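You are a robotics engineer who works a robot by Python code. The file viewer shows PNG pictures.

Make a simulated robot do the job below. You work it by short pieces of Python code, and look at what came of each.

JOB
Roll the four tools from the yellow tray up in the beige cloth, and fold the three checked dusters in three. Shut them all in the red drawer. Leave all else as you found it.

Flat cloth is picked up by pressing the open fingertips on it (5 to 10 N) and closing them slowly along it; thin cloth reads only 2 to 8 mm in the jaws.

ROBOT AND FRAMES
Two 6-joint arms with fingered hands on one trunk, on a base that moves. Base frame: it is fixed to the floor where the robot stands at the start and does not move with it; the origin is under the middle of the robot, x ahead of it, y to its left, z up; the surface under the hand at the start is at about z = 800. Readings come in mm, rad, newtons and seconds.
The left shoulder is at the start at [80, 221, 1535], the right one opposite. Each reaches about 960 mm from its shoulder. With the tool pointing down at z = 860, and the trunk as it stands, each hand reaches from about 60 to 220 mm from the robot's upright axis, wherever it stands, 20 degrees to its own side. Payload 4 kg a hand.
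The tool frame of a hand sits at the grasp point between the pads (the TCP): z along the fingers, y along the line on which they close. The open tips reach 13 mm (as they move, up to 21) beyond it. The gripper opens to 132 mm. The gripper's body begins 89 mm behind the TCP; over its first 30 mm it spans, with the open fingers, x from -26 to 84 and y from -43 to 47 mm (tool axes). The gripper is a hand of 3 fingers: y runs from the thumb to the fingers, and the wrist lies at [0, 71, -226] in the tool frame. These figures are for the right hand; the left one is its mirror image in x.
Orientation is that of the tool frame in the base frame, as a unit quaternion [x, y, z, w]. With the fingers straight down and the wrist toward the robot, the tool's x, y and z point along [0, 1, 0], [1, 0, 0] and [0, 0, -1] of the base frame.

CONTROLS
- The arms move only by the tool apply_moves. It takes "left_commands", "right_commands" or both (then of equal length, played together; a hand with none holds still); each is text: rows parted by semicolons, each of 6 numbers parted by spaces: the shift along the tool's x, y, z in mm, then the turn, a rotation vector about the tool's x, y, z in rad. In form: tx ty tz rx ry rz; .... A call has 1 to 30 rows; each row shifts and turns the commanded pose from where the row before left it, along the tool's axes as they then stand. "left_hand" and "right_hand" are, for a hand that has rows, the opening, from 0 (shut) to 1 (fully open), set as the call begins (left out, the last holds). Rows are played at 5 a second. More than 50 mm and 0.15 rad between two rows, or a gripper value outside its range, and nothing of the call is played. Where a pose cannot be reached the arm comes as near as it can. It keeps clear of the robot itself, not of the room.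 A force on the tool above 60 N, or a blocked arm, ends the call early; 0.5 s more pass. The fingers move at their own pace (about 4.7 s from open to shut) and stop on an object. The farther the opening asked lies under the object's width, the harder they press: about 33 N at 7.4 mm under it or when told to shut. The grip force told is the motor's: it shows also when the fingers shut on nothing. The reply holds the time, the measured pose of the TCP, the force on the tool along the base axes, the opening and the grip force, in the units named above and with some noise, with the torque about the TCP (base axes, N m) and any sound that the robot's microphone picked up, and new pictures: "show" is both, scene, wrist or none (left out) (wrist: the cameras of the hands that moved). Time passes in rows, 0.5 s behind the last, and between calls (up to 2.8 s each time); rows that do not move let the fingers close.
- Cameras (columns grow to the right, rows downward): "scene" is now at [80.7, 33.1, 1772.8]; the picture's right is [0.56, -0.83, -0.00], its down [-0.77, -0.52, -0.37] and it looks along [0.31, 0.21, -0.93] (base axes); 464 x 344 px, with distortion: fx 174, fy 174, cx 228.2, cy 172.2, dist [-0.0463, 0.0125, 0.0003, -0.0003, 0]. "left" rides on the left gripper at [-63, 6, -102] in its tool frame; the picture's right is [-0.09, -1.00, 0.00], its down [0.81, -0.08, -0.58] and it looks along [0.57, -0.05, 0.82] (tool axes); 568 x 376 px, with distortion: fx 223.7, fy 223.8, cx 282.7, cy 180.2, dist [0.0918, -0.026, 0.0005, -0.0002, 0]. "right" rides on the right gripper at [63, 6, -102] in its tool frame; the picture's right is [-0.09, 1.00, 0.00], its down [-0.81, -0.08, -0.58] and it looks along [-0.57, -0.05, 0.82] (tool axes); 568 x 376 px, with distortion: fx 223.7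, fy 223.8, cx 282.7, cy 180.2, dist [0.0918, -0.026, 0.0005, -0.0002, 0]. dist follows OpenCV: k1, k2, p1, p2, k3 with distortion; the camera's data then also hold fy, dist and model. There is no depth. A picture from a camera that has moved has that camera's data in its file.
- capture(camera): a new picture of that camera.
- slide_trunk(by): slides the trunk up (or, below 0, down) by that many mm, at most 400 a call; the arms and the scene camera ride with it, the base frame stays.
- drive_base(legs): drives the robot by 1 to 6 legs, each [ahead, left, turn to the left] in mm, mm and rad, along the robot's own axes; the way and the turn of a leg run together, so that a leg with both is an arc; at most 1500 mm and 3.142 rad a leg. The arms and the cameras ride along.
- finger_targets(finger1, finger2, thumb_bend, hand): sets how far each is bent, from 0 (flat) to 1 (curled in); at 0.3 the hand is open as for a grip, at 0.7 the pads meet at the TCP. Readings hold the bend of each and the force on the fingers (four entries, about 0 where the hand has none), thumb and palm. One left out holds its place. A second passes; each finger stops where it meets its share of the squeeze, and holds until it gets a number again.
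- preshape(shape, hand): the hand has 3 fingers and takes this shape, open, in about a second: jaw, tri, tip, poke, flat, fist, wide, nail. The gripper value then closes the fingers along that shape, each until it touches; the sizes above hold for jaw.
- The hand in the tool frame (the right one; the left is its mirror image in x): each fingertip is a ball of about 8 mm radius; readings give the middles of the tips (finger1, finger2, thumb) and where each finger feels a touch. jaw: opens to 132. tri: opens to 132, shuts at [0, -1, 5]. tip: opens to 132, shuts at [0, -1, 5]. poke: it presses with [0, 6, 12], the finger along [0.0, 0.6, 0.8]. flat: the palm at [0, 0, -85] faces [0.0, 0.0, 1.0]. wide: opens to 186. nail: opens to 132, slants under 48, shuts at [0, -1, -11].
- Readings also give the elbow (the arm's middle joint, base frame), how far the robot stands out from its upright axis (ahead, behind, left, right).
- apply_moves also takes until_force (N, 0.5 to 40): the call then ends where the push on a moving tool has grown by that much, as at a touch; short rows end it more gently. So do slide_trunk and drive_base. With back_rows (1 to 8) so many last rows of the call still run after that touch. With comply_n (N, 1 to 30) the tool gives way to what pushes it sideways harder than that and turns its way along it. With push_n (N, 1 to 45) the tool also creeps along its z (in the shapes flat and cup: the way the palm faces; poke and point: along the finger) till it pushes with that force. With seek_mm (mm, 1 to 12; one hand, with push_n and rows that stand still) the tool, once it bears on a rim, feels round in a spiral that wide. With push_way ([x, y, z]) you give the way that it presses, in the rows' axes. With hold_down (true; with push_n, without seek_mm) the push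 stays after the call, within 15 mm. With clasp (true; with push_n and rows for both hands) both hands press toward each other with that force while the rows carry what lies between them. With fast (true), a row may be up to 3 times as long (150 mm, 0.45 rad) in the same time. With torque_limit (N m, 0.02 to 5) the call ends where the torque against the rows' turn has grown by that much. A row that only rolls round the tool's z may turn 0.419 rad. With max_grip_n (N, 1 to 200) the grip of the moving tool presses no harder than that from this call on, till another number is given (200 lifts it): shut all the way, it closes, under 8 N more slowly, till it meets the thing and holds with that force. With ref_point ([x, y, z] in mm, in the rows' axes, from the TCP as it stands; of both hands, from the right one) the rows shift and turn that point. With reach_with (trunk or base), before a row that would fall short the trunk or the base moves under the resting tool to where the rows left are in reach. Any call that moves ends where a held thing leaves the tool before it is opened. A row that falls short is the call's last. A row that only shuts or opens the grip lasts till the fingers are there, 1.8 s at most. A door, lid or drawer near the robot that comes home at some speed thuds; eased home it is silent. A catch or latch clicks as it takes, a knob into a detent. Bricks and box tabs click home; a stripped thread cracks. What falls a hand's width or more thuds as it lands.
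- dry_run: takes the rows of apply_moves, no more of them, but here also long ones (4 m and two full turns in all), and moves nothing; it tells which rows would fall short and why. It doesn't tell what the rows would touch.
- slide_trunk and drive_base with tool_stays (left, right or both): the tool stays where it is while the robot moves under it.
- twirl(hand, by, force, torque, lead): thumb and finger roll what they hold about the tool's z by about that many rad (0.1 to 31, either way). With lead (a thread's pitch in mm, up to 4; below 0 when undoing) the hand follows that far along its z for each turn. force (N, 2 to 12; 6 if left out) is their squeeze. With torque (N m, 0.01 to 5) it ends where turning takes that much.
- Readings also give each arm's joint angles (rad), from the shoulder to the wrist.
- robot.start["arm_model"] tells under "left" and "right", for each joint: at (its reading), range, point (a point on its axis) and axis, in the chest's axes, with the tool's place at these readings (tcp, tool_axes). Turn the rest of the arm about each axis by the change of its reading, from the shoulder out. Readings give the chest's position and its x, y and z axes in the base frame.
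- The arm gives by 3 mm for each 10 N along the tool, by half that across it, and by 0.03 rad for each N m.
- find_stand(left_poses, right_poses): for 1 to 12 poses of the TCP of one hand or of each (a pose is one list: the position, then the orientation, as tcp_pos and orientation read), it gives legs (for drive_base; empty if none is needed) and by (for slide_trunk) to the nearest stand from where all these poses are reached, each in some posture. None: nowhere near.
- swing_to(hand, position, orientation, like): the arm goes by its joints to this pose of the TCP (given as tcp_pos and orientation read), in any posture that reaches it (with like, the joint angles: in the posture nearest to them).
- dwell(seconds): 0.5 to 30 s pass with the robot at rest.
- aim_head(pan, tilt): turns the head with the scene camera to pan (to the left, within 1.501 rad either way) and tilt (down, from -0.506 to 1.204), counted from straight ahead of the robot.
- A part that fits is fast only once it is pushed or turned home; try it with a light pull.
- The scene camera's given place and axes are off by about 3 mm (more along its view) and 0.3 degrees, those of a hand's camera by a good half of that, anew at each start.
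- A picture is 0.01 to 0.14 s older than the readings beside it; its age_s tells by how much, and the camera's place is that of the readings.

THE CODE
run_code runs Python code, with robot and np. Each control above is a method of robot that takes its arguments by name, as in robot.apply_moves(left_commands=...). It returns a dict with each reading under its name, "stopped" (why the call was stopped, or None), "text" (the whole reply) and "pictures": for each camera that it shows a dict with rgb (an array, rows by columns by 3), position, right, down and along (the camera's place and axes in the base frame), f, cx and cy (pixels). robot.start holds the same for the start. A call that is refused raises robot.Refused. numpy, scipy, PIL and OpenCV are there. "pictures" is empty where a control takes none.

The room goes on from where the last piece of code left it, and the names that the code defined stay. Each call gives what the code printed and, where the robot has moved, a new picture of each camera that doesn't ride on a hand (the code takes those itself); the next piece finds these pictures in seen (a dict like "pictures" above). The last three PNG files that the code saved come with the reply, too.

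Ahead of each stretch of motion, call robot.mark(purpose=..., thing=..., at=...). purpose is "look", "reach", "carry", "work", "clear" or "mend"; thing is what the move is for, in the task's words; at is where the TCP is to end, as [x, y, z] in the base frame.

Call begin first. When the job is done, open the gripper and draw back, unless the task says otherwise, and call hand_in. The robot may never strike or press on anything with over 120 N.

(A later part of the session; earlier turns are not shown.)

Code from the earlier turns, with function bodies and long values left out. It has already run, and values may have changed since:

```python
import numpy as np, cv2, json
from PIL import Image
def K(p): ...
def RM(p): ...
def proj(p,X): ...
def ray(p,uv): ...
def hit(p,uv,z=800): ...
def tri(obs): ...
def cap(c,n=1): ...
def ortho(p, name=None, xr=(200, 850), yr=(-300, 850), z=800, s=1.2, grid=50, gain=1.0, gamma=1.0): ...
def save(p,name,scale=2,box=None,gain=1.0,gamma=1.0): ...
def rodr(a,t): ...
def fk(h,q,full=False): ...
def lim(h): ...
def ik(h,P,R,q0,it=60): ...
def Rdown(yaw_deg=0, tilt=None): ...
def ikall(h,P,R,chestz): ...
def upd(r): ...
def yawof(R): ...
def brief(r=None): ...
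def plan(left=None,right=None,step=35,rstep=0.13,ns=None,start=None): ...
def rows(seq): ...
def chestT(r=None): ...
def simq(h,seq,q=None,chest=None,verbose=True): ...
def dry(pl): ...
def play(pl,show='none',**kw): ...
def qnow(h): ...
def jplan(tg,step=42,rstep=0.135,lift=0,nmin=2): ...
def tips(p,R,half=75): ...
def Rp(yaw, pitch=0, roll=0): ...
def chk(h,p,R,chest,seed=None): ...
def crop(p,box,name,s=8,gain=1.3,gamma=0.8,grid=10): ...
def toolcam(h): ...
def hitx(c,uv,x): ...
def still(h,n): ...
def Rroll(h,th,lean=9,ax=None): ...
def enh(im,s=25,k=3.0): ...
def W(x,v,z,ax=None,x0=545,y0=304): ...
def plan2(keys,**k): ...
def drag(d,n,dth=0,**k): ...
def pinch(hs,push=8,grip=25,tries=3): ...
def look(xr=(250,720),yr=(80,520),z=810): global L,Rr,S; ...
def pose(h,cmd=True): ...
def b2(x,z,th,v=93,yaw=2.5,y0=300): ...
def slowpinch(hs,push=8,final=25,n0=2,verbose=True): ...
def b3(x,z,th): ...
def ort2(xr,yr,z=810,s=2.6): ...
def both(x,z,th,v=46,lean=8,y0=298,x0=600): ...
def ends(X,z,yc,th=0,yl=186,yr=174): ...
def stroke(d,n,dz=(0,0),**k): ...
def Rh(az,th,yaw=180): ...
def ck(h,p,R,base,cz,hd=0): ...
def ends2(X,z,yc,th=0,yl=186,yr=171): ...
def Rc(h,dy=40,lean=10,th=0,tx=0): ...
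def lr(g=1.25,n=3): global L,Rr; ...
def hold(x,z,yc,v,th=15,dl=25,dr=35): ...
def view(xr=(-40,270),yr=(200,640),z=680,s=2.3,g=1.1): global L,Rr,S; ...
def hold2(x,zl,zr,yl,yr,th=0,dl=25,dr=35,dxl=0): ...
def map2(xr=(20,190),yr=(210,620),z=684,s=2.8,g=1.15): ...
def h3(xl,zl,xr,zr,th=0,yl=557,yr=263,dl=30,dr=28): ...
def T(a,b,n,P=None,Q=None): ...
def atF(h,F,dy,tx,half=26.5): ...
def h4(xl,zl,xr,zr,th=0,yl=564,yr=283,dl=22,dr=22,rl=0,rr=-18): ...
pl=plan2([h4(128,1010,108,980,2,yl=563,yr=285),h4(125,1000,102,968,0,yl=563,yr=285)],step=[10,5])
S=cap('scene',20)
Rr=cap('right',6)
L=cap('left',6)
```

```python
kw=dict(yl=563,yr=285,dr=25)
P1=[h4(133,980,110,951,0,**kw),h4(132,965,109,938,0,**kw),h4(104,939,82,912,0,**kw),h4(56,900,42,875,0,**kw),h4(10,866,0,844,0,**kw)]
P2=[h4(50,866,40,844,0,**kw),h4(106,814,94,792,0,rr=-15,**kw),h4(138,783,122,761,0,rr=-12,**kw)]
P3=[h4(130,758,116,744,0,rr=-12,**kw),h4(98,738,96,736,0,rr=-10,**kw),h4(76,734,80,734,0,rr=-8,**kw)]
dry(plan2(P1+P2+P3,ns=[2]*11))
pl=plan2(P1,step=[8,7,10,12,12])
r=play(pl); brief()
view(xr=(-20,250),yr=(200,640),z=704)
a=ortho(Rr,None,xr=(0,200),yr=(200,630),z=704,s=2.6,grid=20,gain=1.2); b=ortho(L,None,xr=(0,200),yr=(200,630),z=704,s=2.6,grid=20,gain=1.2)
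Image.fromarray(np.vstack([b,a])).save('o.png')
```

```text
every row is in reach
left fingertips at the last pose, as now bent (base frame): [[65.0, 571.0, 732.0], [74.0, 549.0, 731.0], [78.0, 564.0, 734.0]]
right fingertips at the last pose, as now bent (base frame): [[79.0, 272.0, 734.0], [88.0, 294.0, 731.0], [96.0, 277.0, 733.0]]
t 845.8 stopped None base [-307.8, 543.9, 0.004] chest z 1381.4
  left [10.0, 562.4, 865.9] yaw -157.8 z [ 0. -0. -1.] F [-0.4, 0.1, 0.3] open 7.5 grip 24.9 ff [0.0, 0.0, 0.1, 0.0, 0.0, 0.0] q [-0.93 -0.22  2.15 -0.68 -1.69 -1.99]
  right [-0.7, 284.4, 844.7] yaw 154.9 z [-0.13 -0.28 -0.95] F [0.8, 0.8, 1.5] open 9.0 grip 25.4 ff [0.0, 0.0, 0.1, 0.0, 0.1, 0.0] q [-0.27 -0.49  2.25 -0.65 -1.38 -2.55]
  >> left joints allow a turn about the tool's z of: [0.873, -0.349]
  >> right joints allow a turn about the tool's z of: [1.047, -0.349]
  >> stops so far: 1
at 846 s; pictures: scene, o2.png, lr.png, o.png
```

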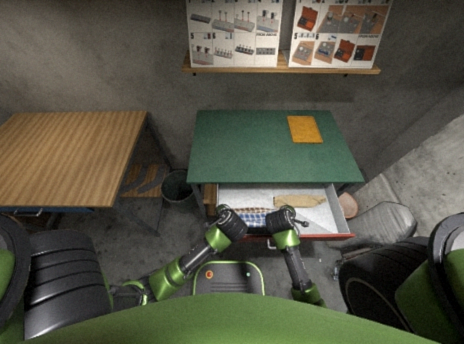

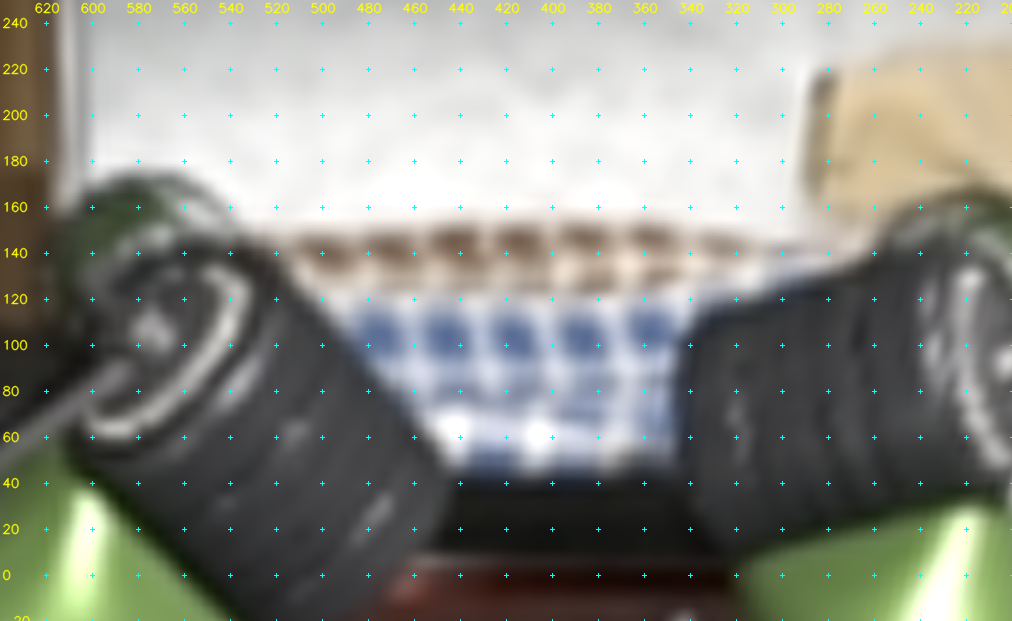

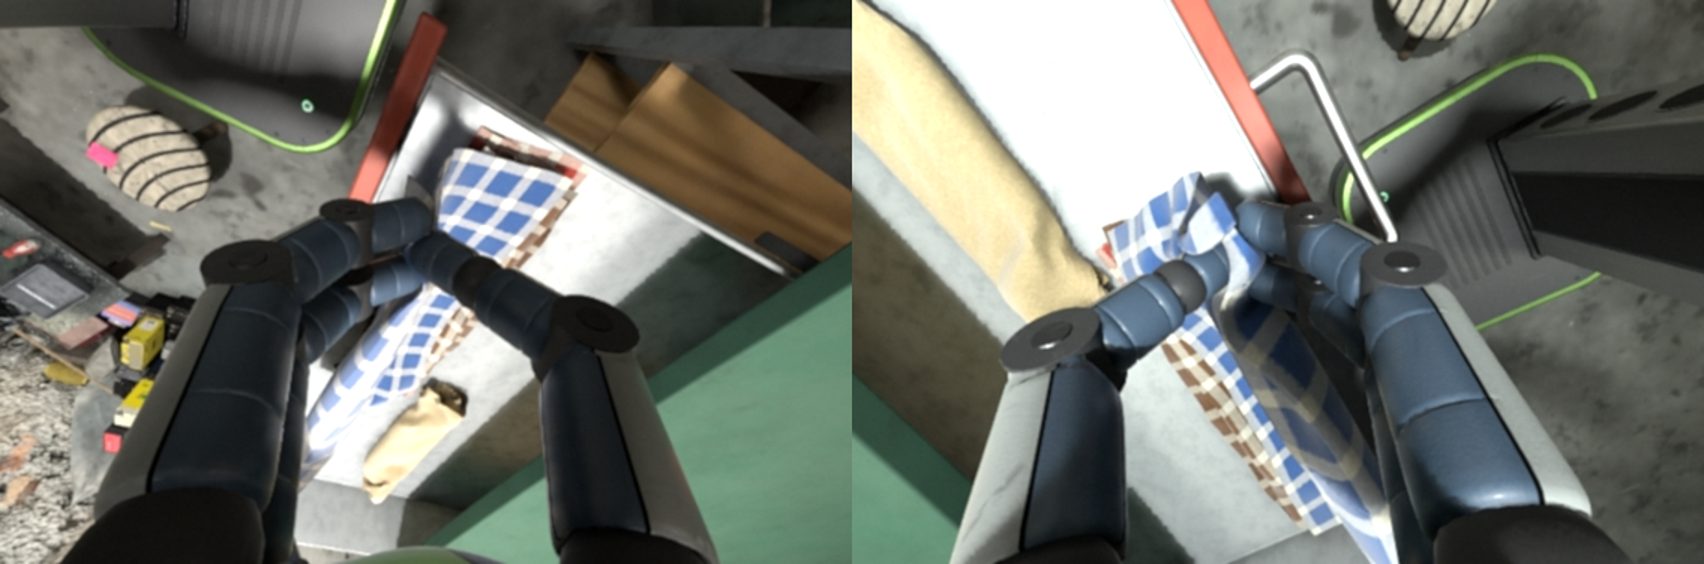

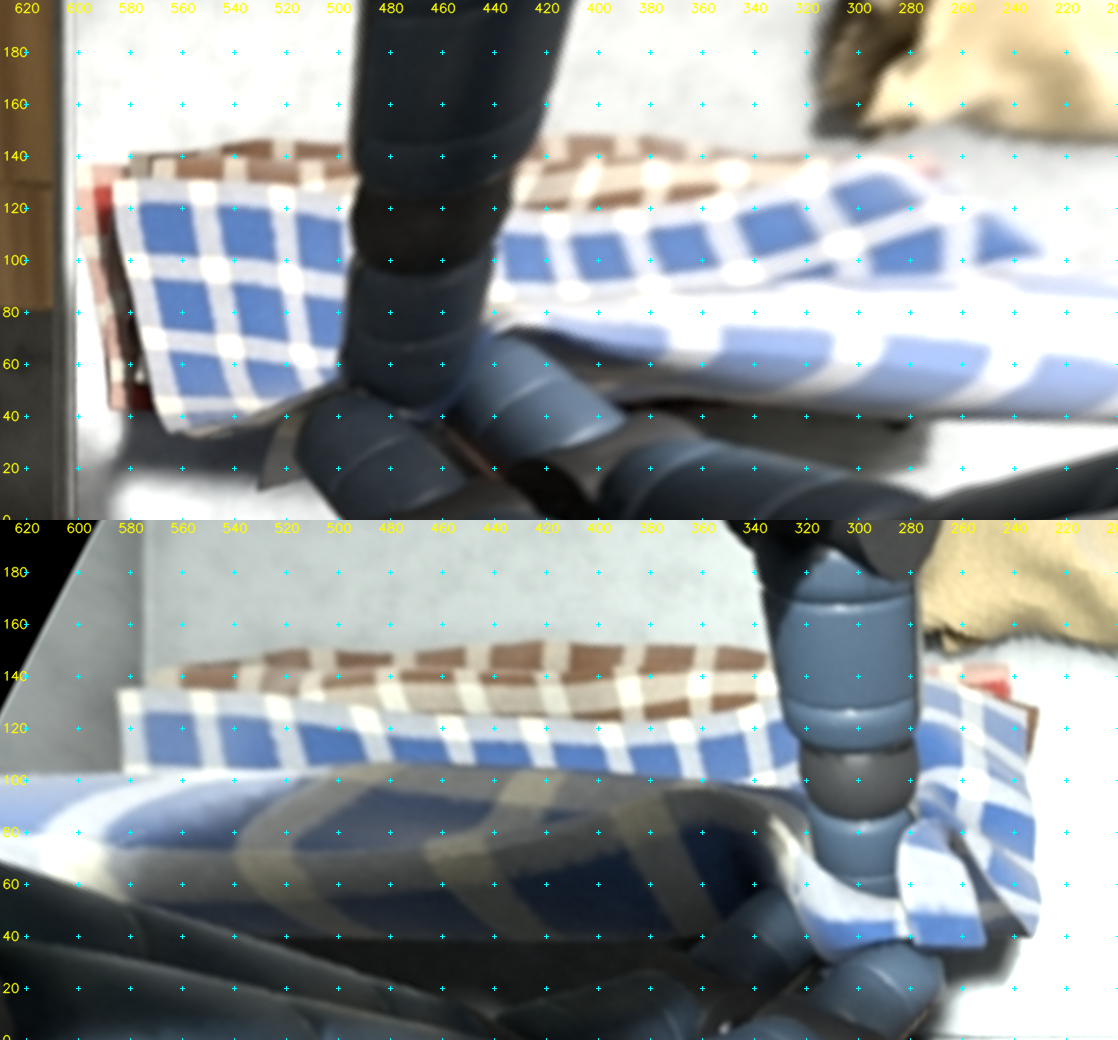

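```python
P2=[h4(50,876,42,854,0,**kw),h4(104,824,94,802,0,rr=-15,**kw),h4(130,788,119,767,0,rr=-12,**kw)]
pl=plan2(P2,step=[10,12,10])
r=play(pl); brief()
view(xr=(-20,250),yr=(200,640),z=710)
a=ortho(Rr,None,xr=(0,200),yr=(200,630),z=710,s=2.6,grid=20,gain=1.2); b=ortho(L,None,xr=(0,200),yr=(200,630),z=710,s=2.6,grid=20,gain=1.2)
Image.fromarray(np.vstack([b,a])).save('o.png')
```

```text
t 849.7 stopped None base [-307.8, 543.9, 0.004] chest z 1381.4
  left [130.8, 563.9, 787.9] yaw -157.7 z [ 0. -0. -1.] F [-0.7, 0.3, 0.3] open 7.5 grip 25.1 ff [0.0, 0.0, 0.0, 0.0, 0.0, 0.0] q [-0.66 -0.03  1.74 -0.61 -1.36 -2.06]
  right [119.3, 285.5, 766.6] yaw 154.9 z [-0.09 -0.18 -0.98] F [0.0, 0.7, 0.9] open 9.0 grip 24.7 ff [0.0, 0.0, 0.0, 0.1, 0.0, 0.0] q [-0.11 -0.2   1.83 -0.54 -1.13 -2.56]
  >> left joints allow a turn about the tool's z of: [0.698, -1.047]
  >> right joints allow a turn about the tool's z of: [1.396, -0.175]
  >> stops so far: 1
at 850 s; pictures: scene, o2.png, lr.png, o.png
```

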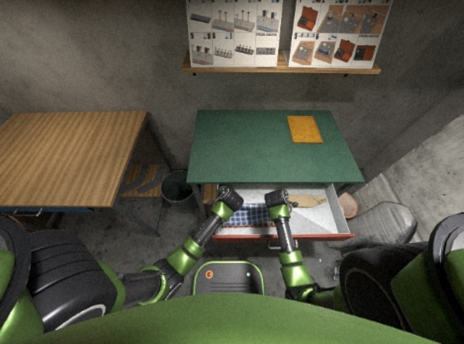

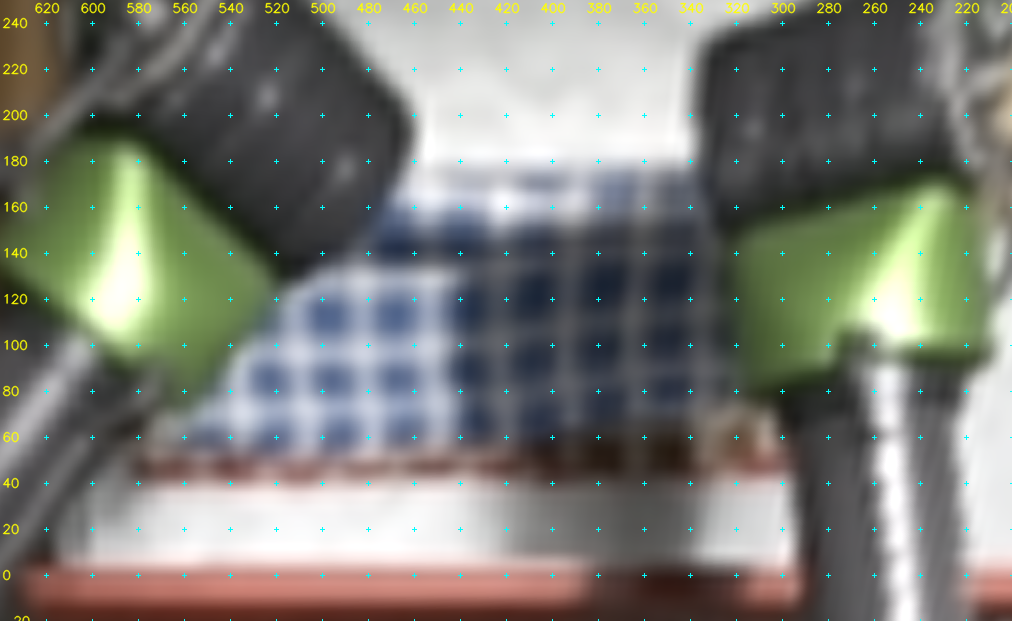

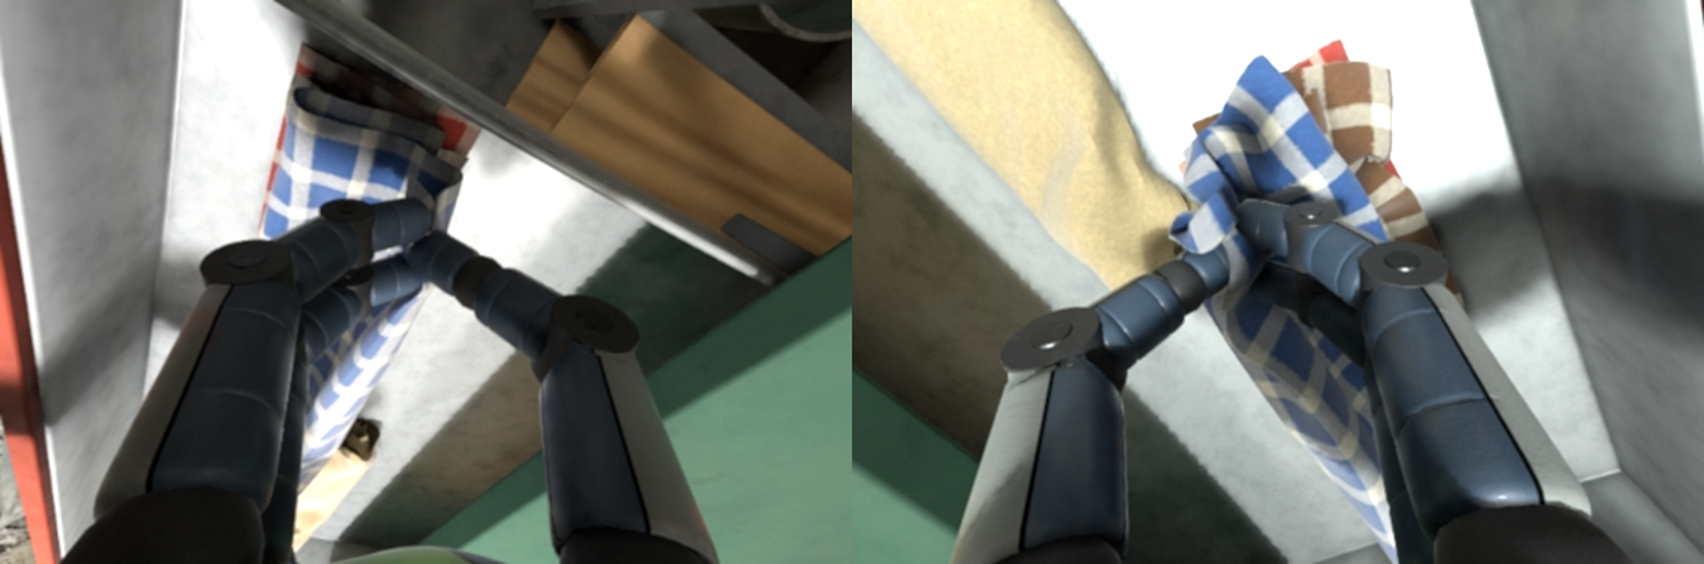

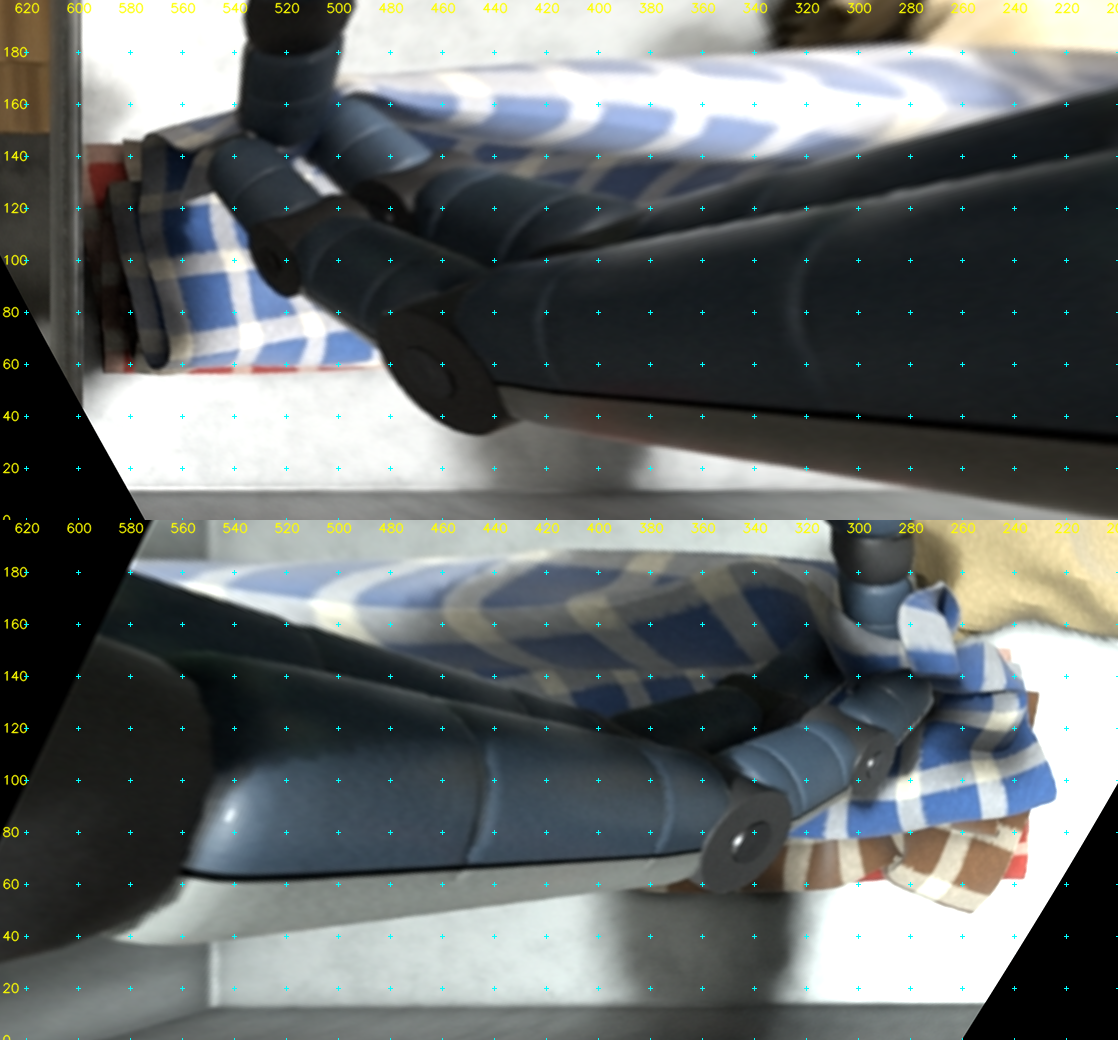

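```python
robot.mark(purpose='mend',thing='blue checked duster',at=[0,287,840])
kw=dict(yl=562,yr=286,dr=25)
PB=[h4(104,822,90,796,0,rr=-14,**kw),h4(52,868,36,842,0,rr=-16,**kw),h4(10,864,-4,838,0,rr=-16,**kw)]
pl=plan2(PB,step=[12,12,10])
r=play(pl); brief()
view(xr=(-20,250),yr=(200,640),z=706)
a=ortho(Rr,None,xr=(0,200),yr=(200,630),z=706,s=2.6,grid=20,gain=1.1); b=ortho(L,None,xr=(0,200),yr=(200,630),z=706,s=2.6,grid=20,gain=1.1)
Image.fromarray(np.vstack([b,a])).save('o.png')
```

```text
t 854.0 stopped None base [-307.8, 543.9, 0.004] chest z 1381.4
  left [10.0, 561.7, 864.3] yaw -158.2 z [-0.    0.01 -1.  ] F [-0.2, -0.1, 0.1] open 7.5 grip 24.6 ff [0.0, 0.1, 0.0, 0.0, 0.0, 0.0] q [-0.93 -0.22  2.14 -0.68 -1.69 -2.  ]
  right [-3.9, 285.7, 838.4] yaw 155.0 z [-0.12 -0.25 -0.96] F [0.7, 0.4, 0.8] open 9.0 grip 25.3 ff [0.0, 0.1, 0.0, 0.1, 0.0, 0.0] q [-0.25 -0.51  2.25 -0.62 -1.33 -2.54]
  >> left joints allow a turn about the tool's z of: [0.873, -0.524]
  >> right joints allow a turn about the tool's z of: [1.047, -0.349]
  >> stops so far: 1
at 854 s; pictures: scene, o2.png, lr.png, o.png
```

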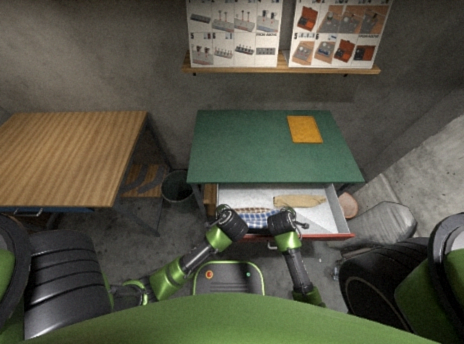

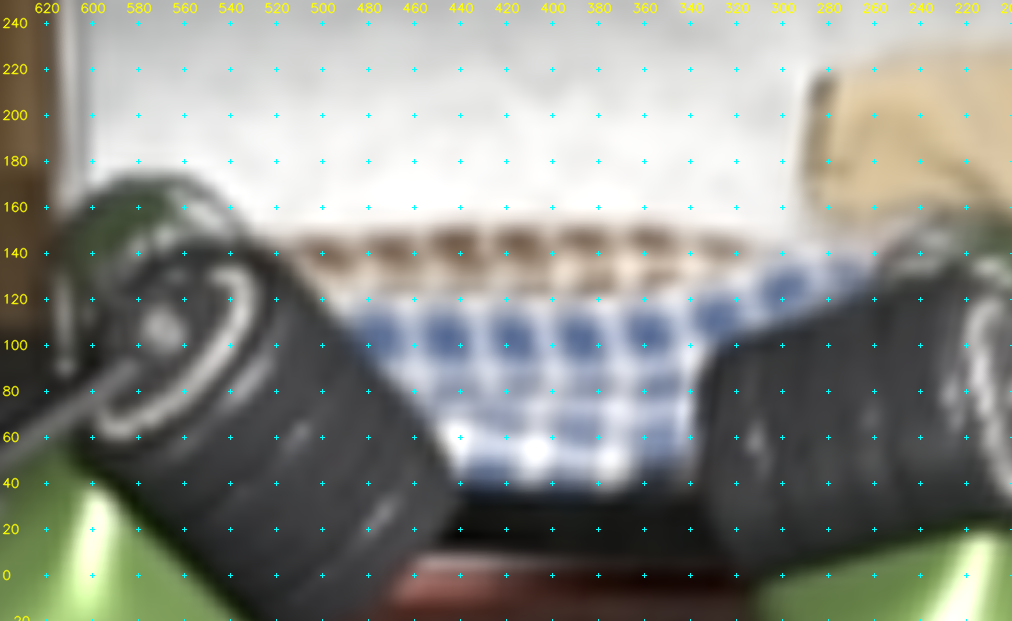

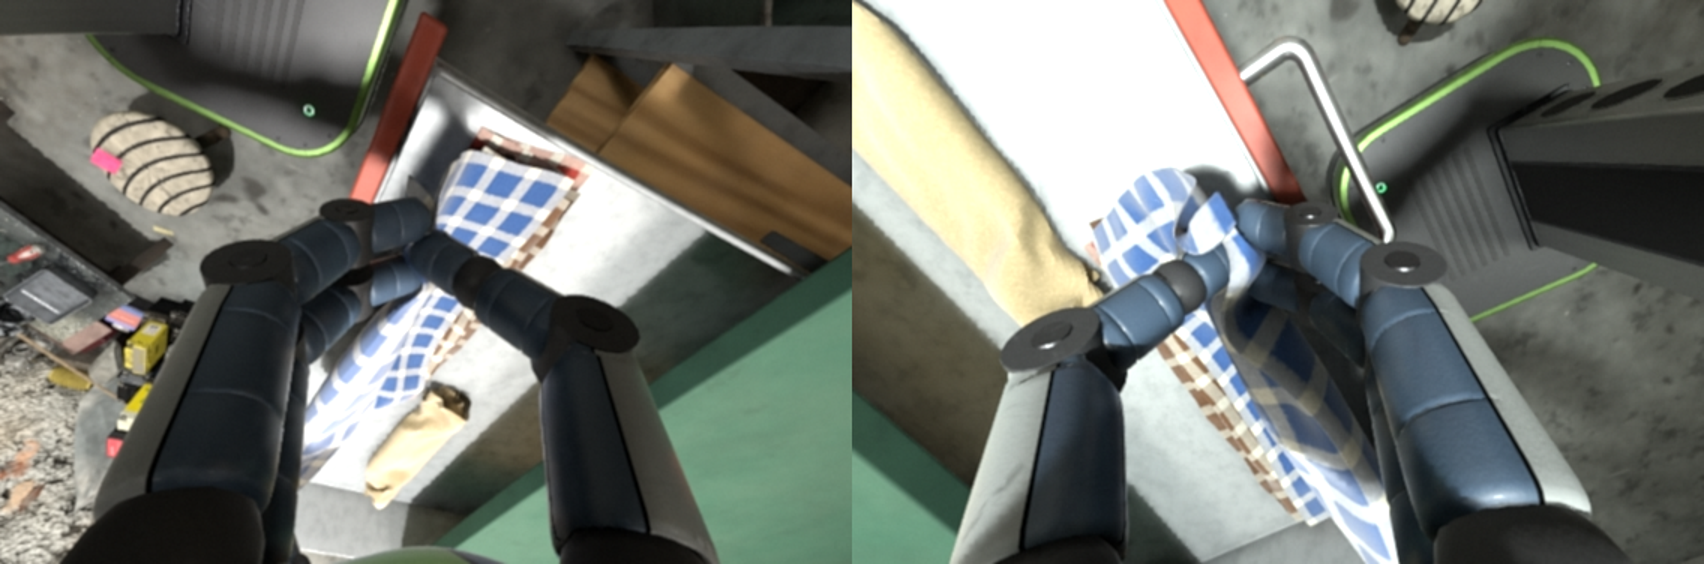

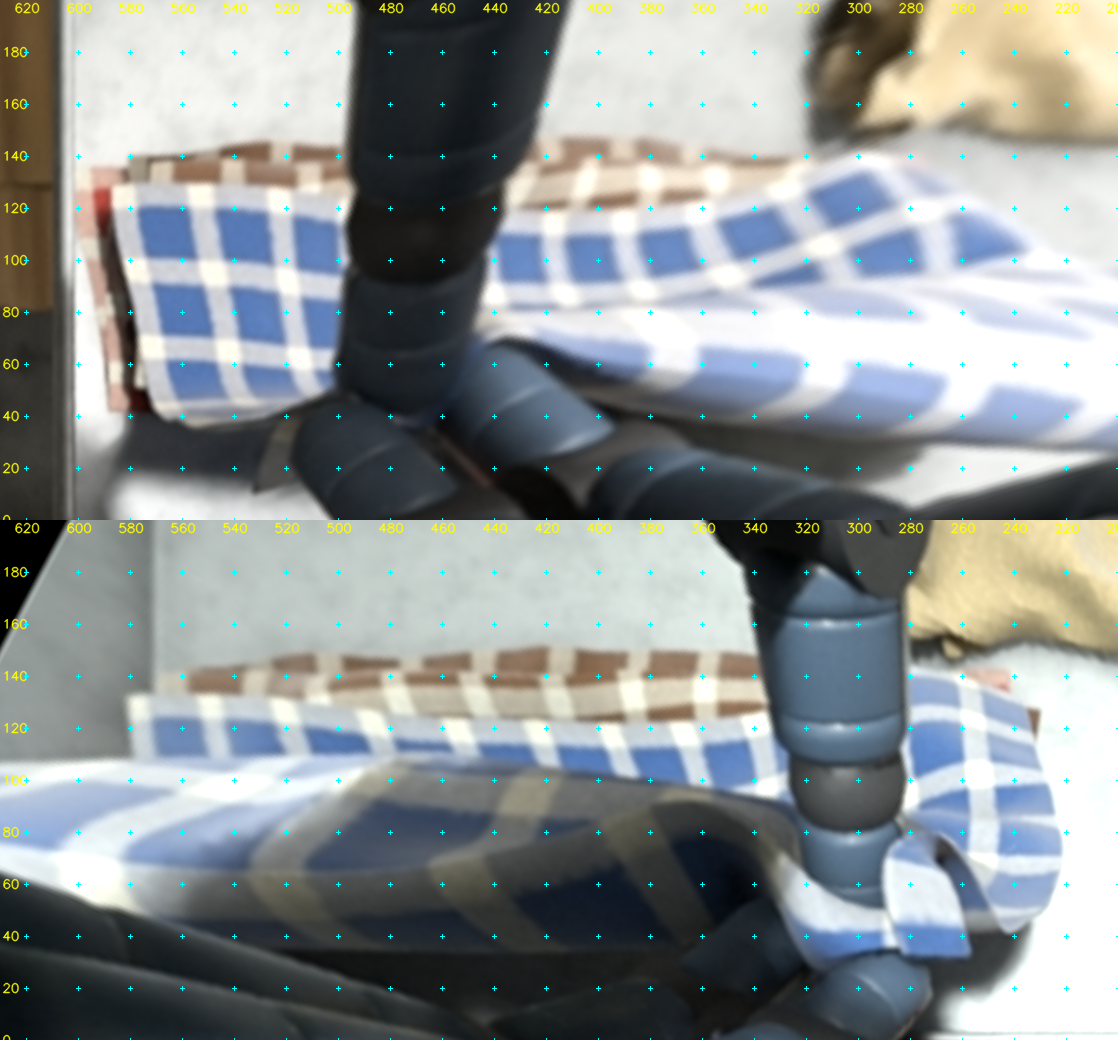

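```python
Rr=cap('right',30); L=cap('left',20)
crop(Rr,(145,100,285,240),'b.png',8.5,1.0,1.1,10)
crop(L,(195,170,320,320),'a.png',7.5,0.95,1.2,10)
print(Rr['position'],L['position'])
```

```text
[-21.9 258.6 953.5] [-19.1 617.6 967.7]
at 854 s; pictures: b.png, a.png
```

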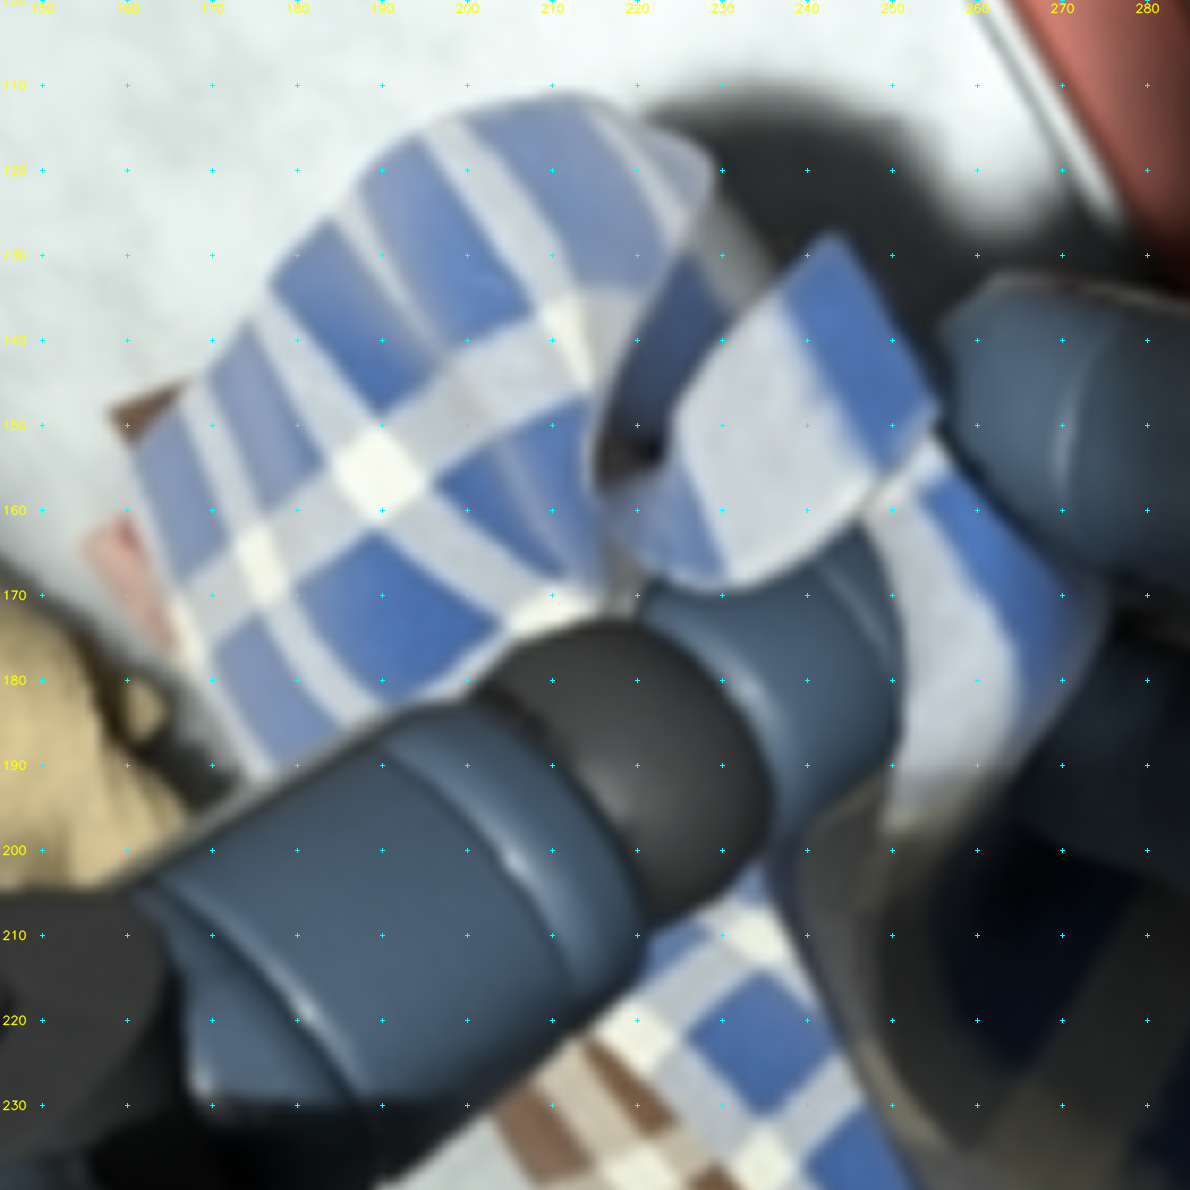

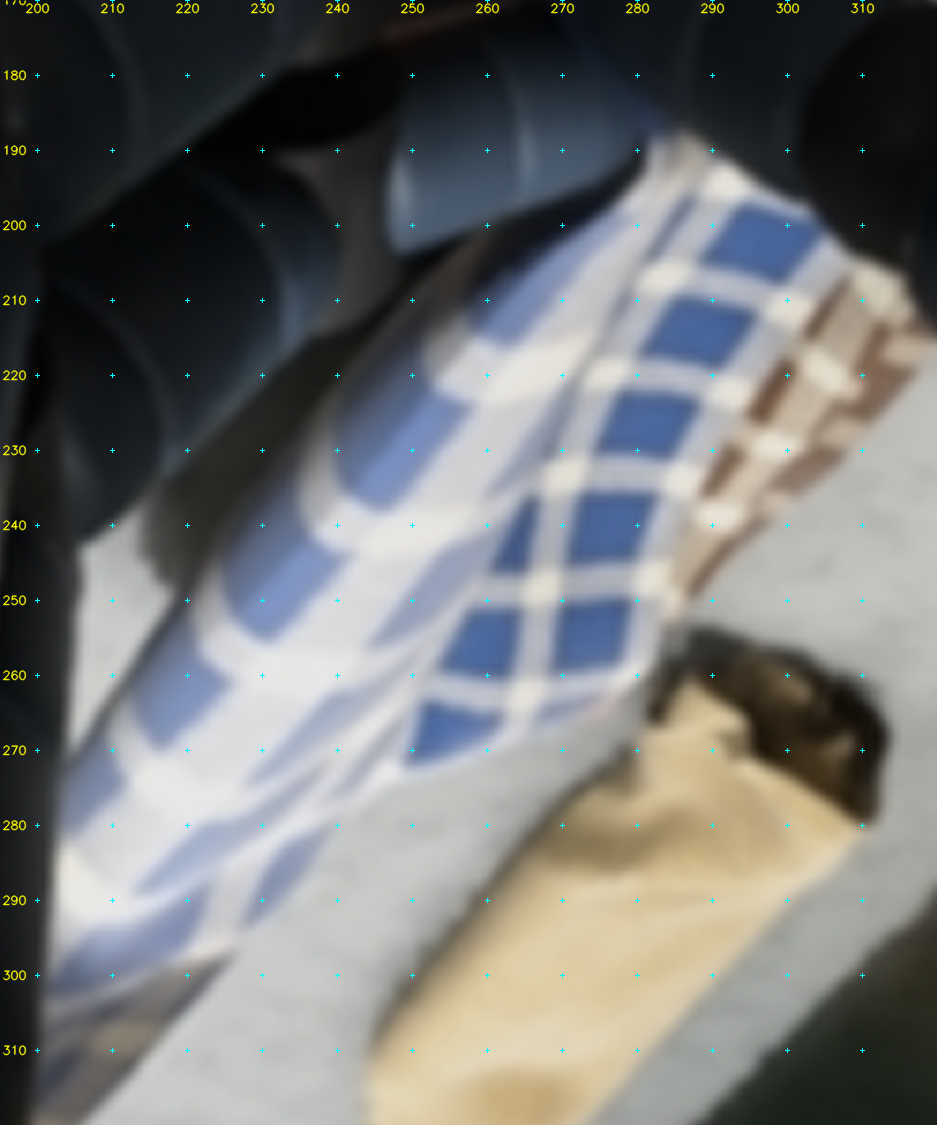

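```python
robot.mark(purpose='work',thing='blue checked duster',at=[104,286,746])
P2=[h4(16,850,6,810,0,rr=-16,**kw),h4(58,836,48,794,0,rr=-14,**kw),h4(92,806,78,768,0,rr=-12,**kw),h4(120,782,104,748,0,rr=-10,**kw)]
pl=plan2(P2,step=[9,10,10,9]); dry(pl)
r=play(pl); brief()
view(xr=(-20,250),yr=(200,640),z=710)
a=ortho(Rr,None,xr=(0,200),yr=(200,630),z=710,s=2.6,grid=20,gain=1.2); b=ortho(L,None,xr=(0,200),yr=(200,630),z=710,s=2.6,grid=20,gain=1.2)
Image.fromarray(np.vstack([b,a])).save('o.png')
```

```text
every row is in reach
left fingertips at the last pose, as now bent (base frame): [[109.0, 571.0, 780.0], [118.0, 549.0, 779.0], [123.0, 564.0, 782.0]]
right fingertips at the last pose, as now bent (base frame): [[104.0, 273.0, 748.0], [113.0, 295.0, 745.0], [120.0, 279.0, 747.0]]
t 858.4 stopped None base [-307.8, 543.9, 0.004] chest z 1381.4
  left [119.7, 562.6, 782.1] yaw -158.2 z [ 0. -0. -1.] F [-0.5, 0.2, 0.4] open 7.5 grip 25.2 ff [0.0, 0.0, 0.0, 0.1, 0.0, 0.0] q [-0.69 -0.05  1.74 -0.62 -1.35 -2.04]
  right [104.2, 286.6, 747.7] yaw 155.1 z [-0.07 -0.16 -0.99] F [-0.3, 0.4, 1.6] open 9.0 grip 25.3 ff [0.1, 0.0, 0.1, 0.0, 0.1, 0.1] q [-0.1  -0.26  1.82 -0.53 -1.05 -2.53]
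  >> left joints allow a turn about the tool's z of: [0.698, -1.047]
  >> right joints allow a turn about the tool's z of: [1.571, -0.175]
  >> stops so far: 1
at 859 s; pictures: scene, o2.png, lr.png, o.png
```

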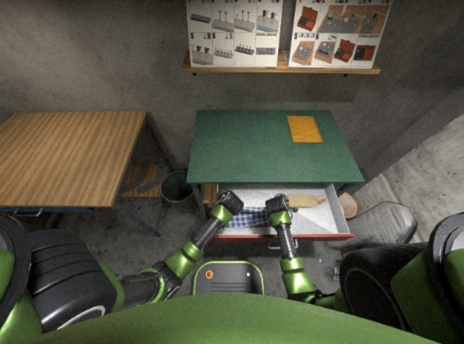

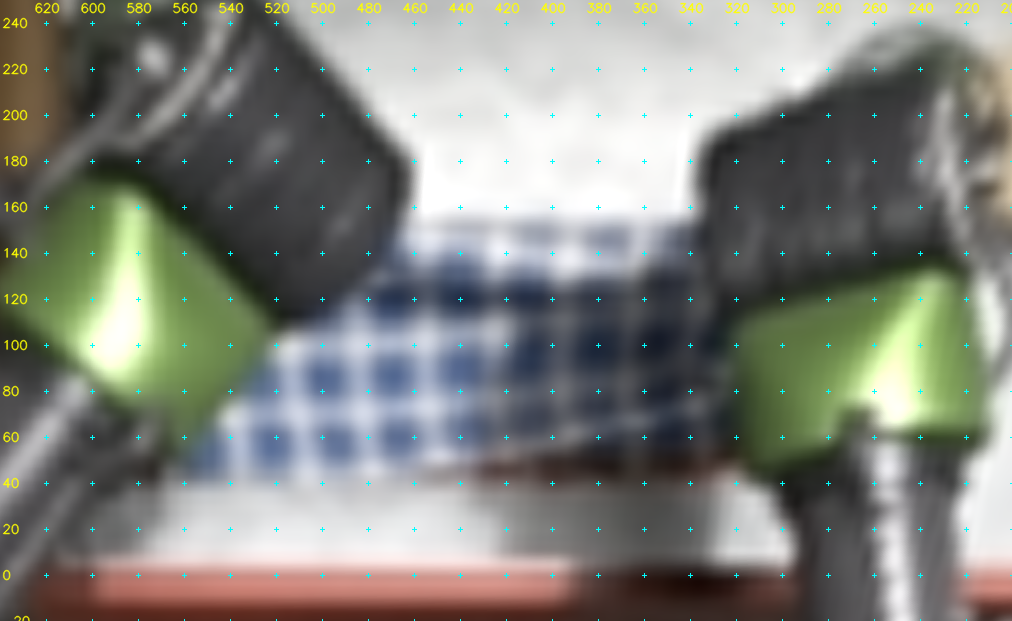

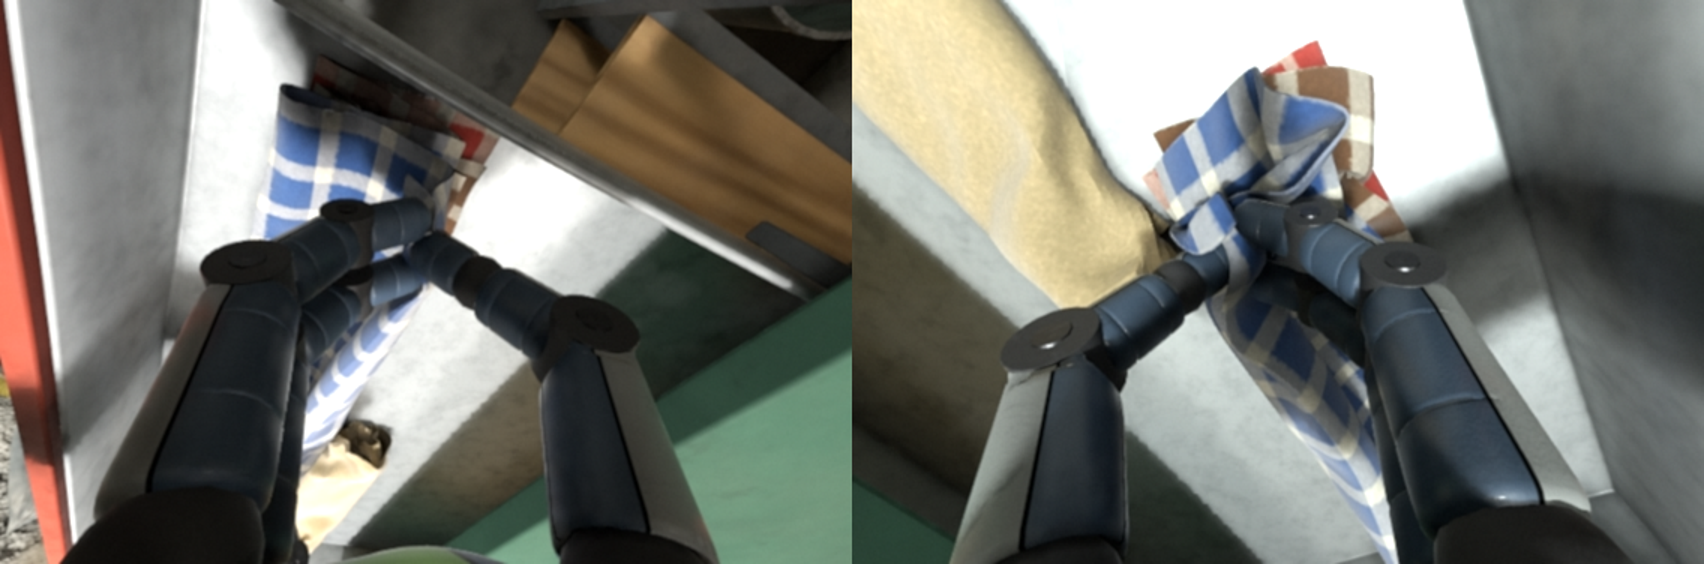

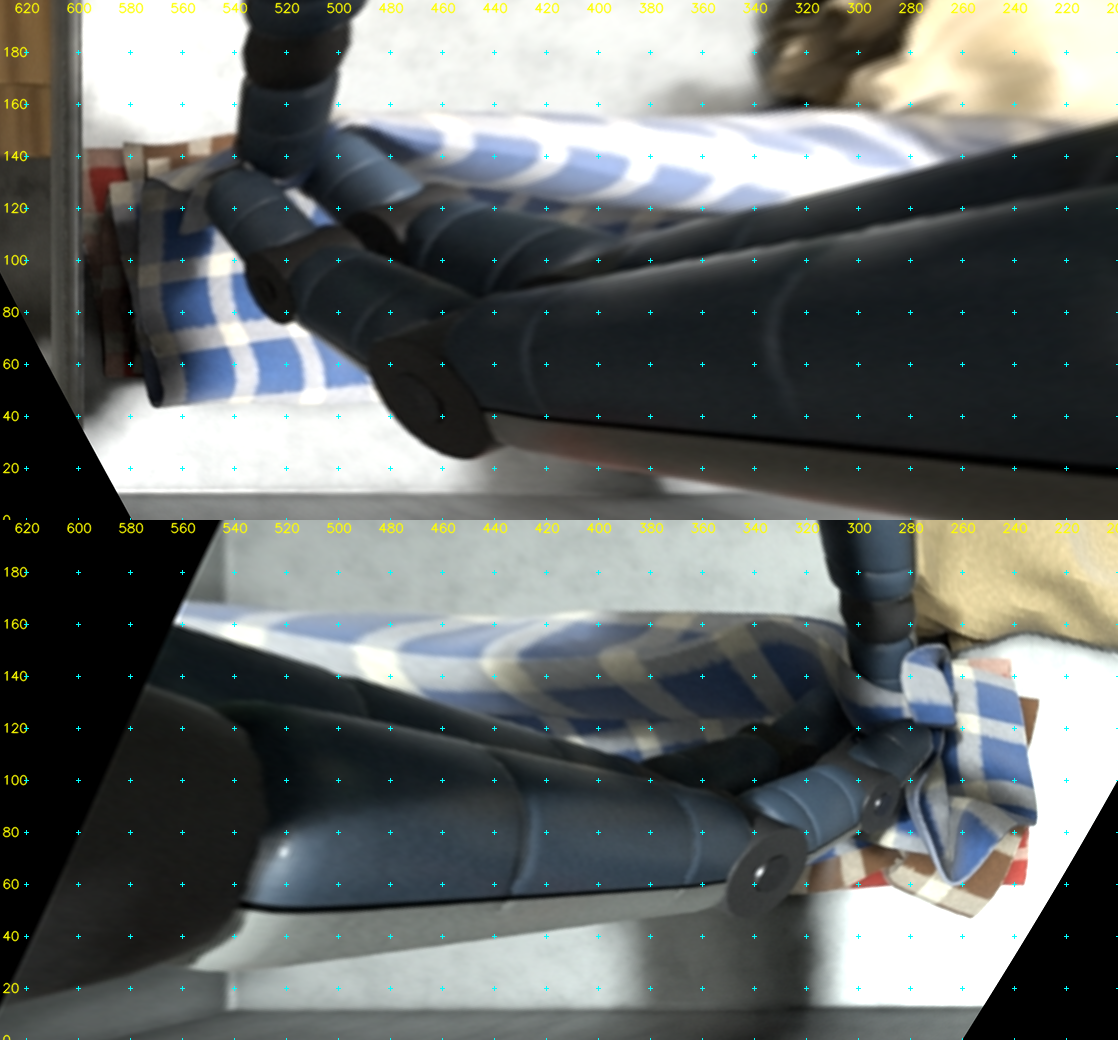

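```python
Rr=cap('right',30)
crop(Rr,(185,20,380,200),'b.png',6.5,1.1,1.0,10)
print(Rr['position'])
```

```text
[ 80.2 249.2 858.5]
at 859 s; pictures: b.png
```

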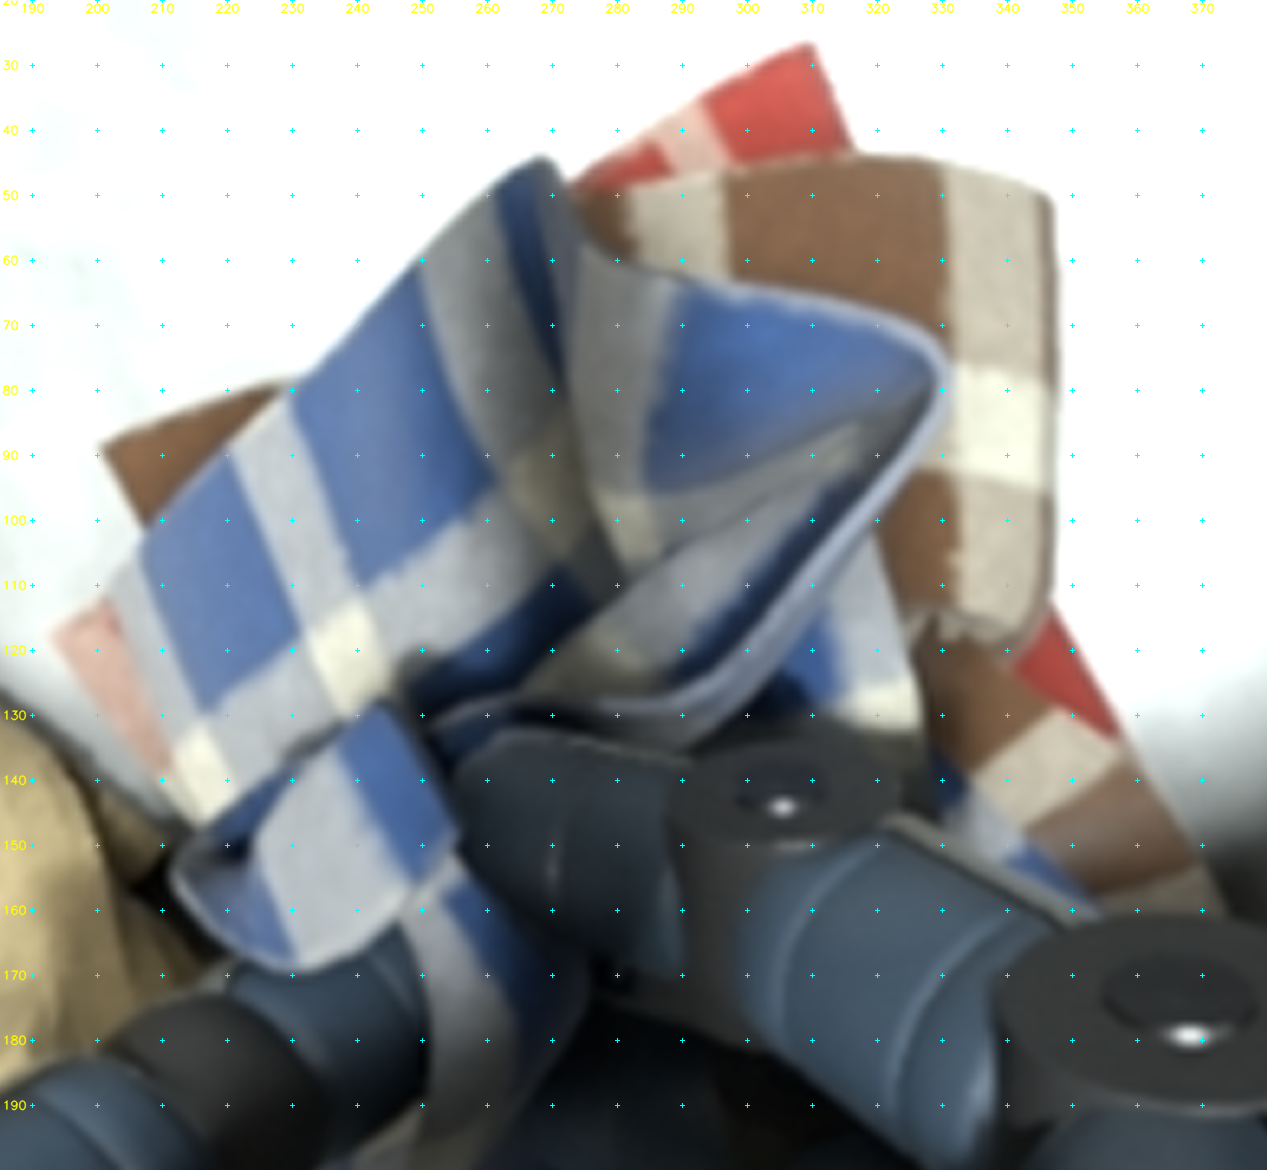

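```python
kw=dict(yl=560,yr=282,dr=25)
P3=[h4(122,760,112,742,0,rr=-8,**kw),h4(98,738,96,736,0,rr=-4,**kw),h4(78,730,82,733,0,rr=0,**kw)]
pl=plan2(P3,step=[8,8,7]); dry(pl)
r=play(pl); brief()
view(xr=(-20,250),yr=(200,640),z=714)
a=ortho(Rr,None,xr=(0,200),yr=(200,630),z=714,s=2.6,grid=20,gain=1.2); b=ortho(L,None,xr=(0,200),yr=(200,630),z=714,s=2.6,grid=20,gain=1.2)
Image.fromarray(np.vstack([b,a])).save('o.png')
```

```text
every row is in reach
left fingertips at the last pose, as now bent (base frame): [[67.0, 568.0, 728.0], [76.0, 546.0, 727.0], [81.0, 561.0, 730.0]]
right fingertips at the last pose, as now bent (base frame): [[81.0, 269.0, 732.0], [91.0, 291.0, 732.0], [98.0, 274.0, 732.0]]
t 861.4 stopped None base [-307.8, 543.9, 0.004] chest z 1381.4
  left [79.0, 559.2, 729.6] yaw -157.7 z [ 0. -0. -1.] F [-0.2, -0.1, 0.3] open 7.5 grip 25.0 ff [0.0, 0.0, 0.1, 0.0, 0.0, 0.0] q [-0.77 -0.12  1.66 -0.66 -1.28 -1.87]
  right [82.1, 281.5, 732.9] yaw 155.1 z [-0. -0. -1.] F [0.0, 0.4, 0.7] open 9.0 grip 24.8 ff [0.1, 0.1, 0.0, 0.0, 0.1, 0.1] q [ 0.05 -0.35  1.86 -0.32 -0.88 -2.64]
  >> left joints allow a turn about the tool's z of: [0.873, -1.222]
  >> right joints allow a turn about the tool's z of: [1.745, -0.175]
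  >> stops so far: 1
at 862 s; pictures: scene, o2.png, lr.png, o.png
```

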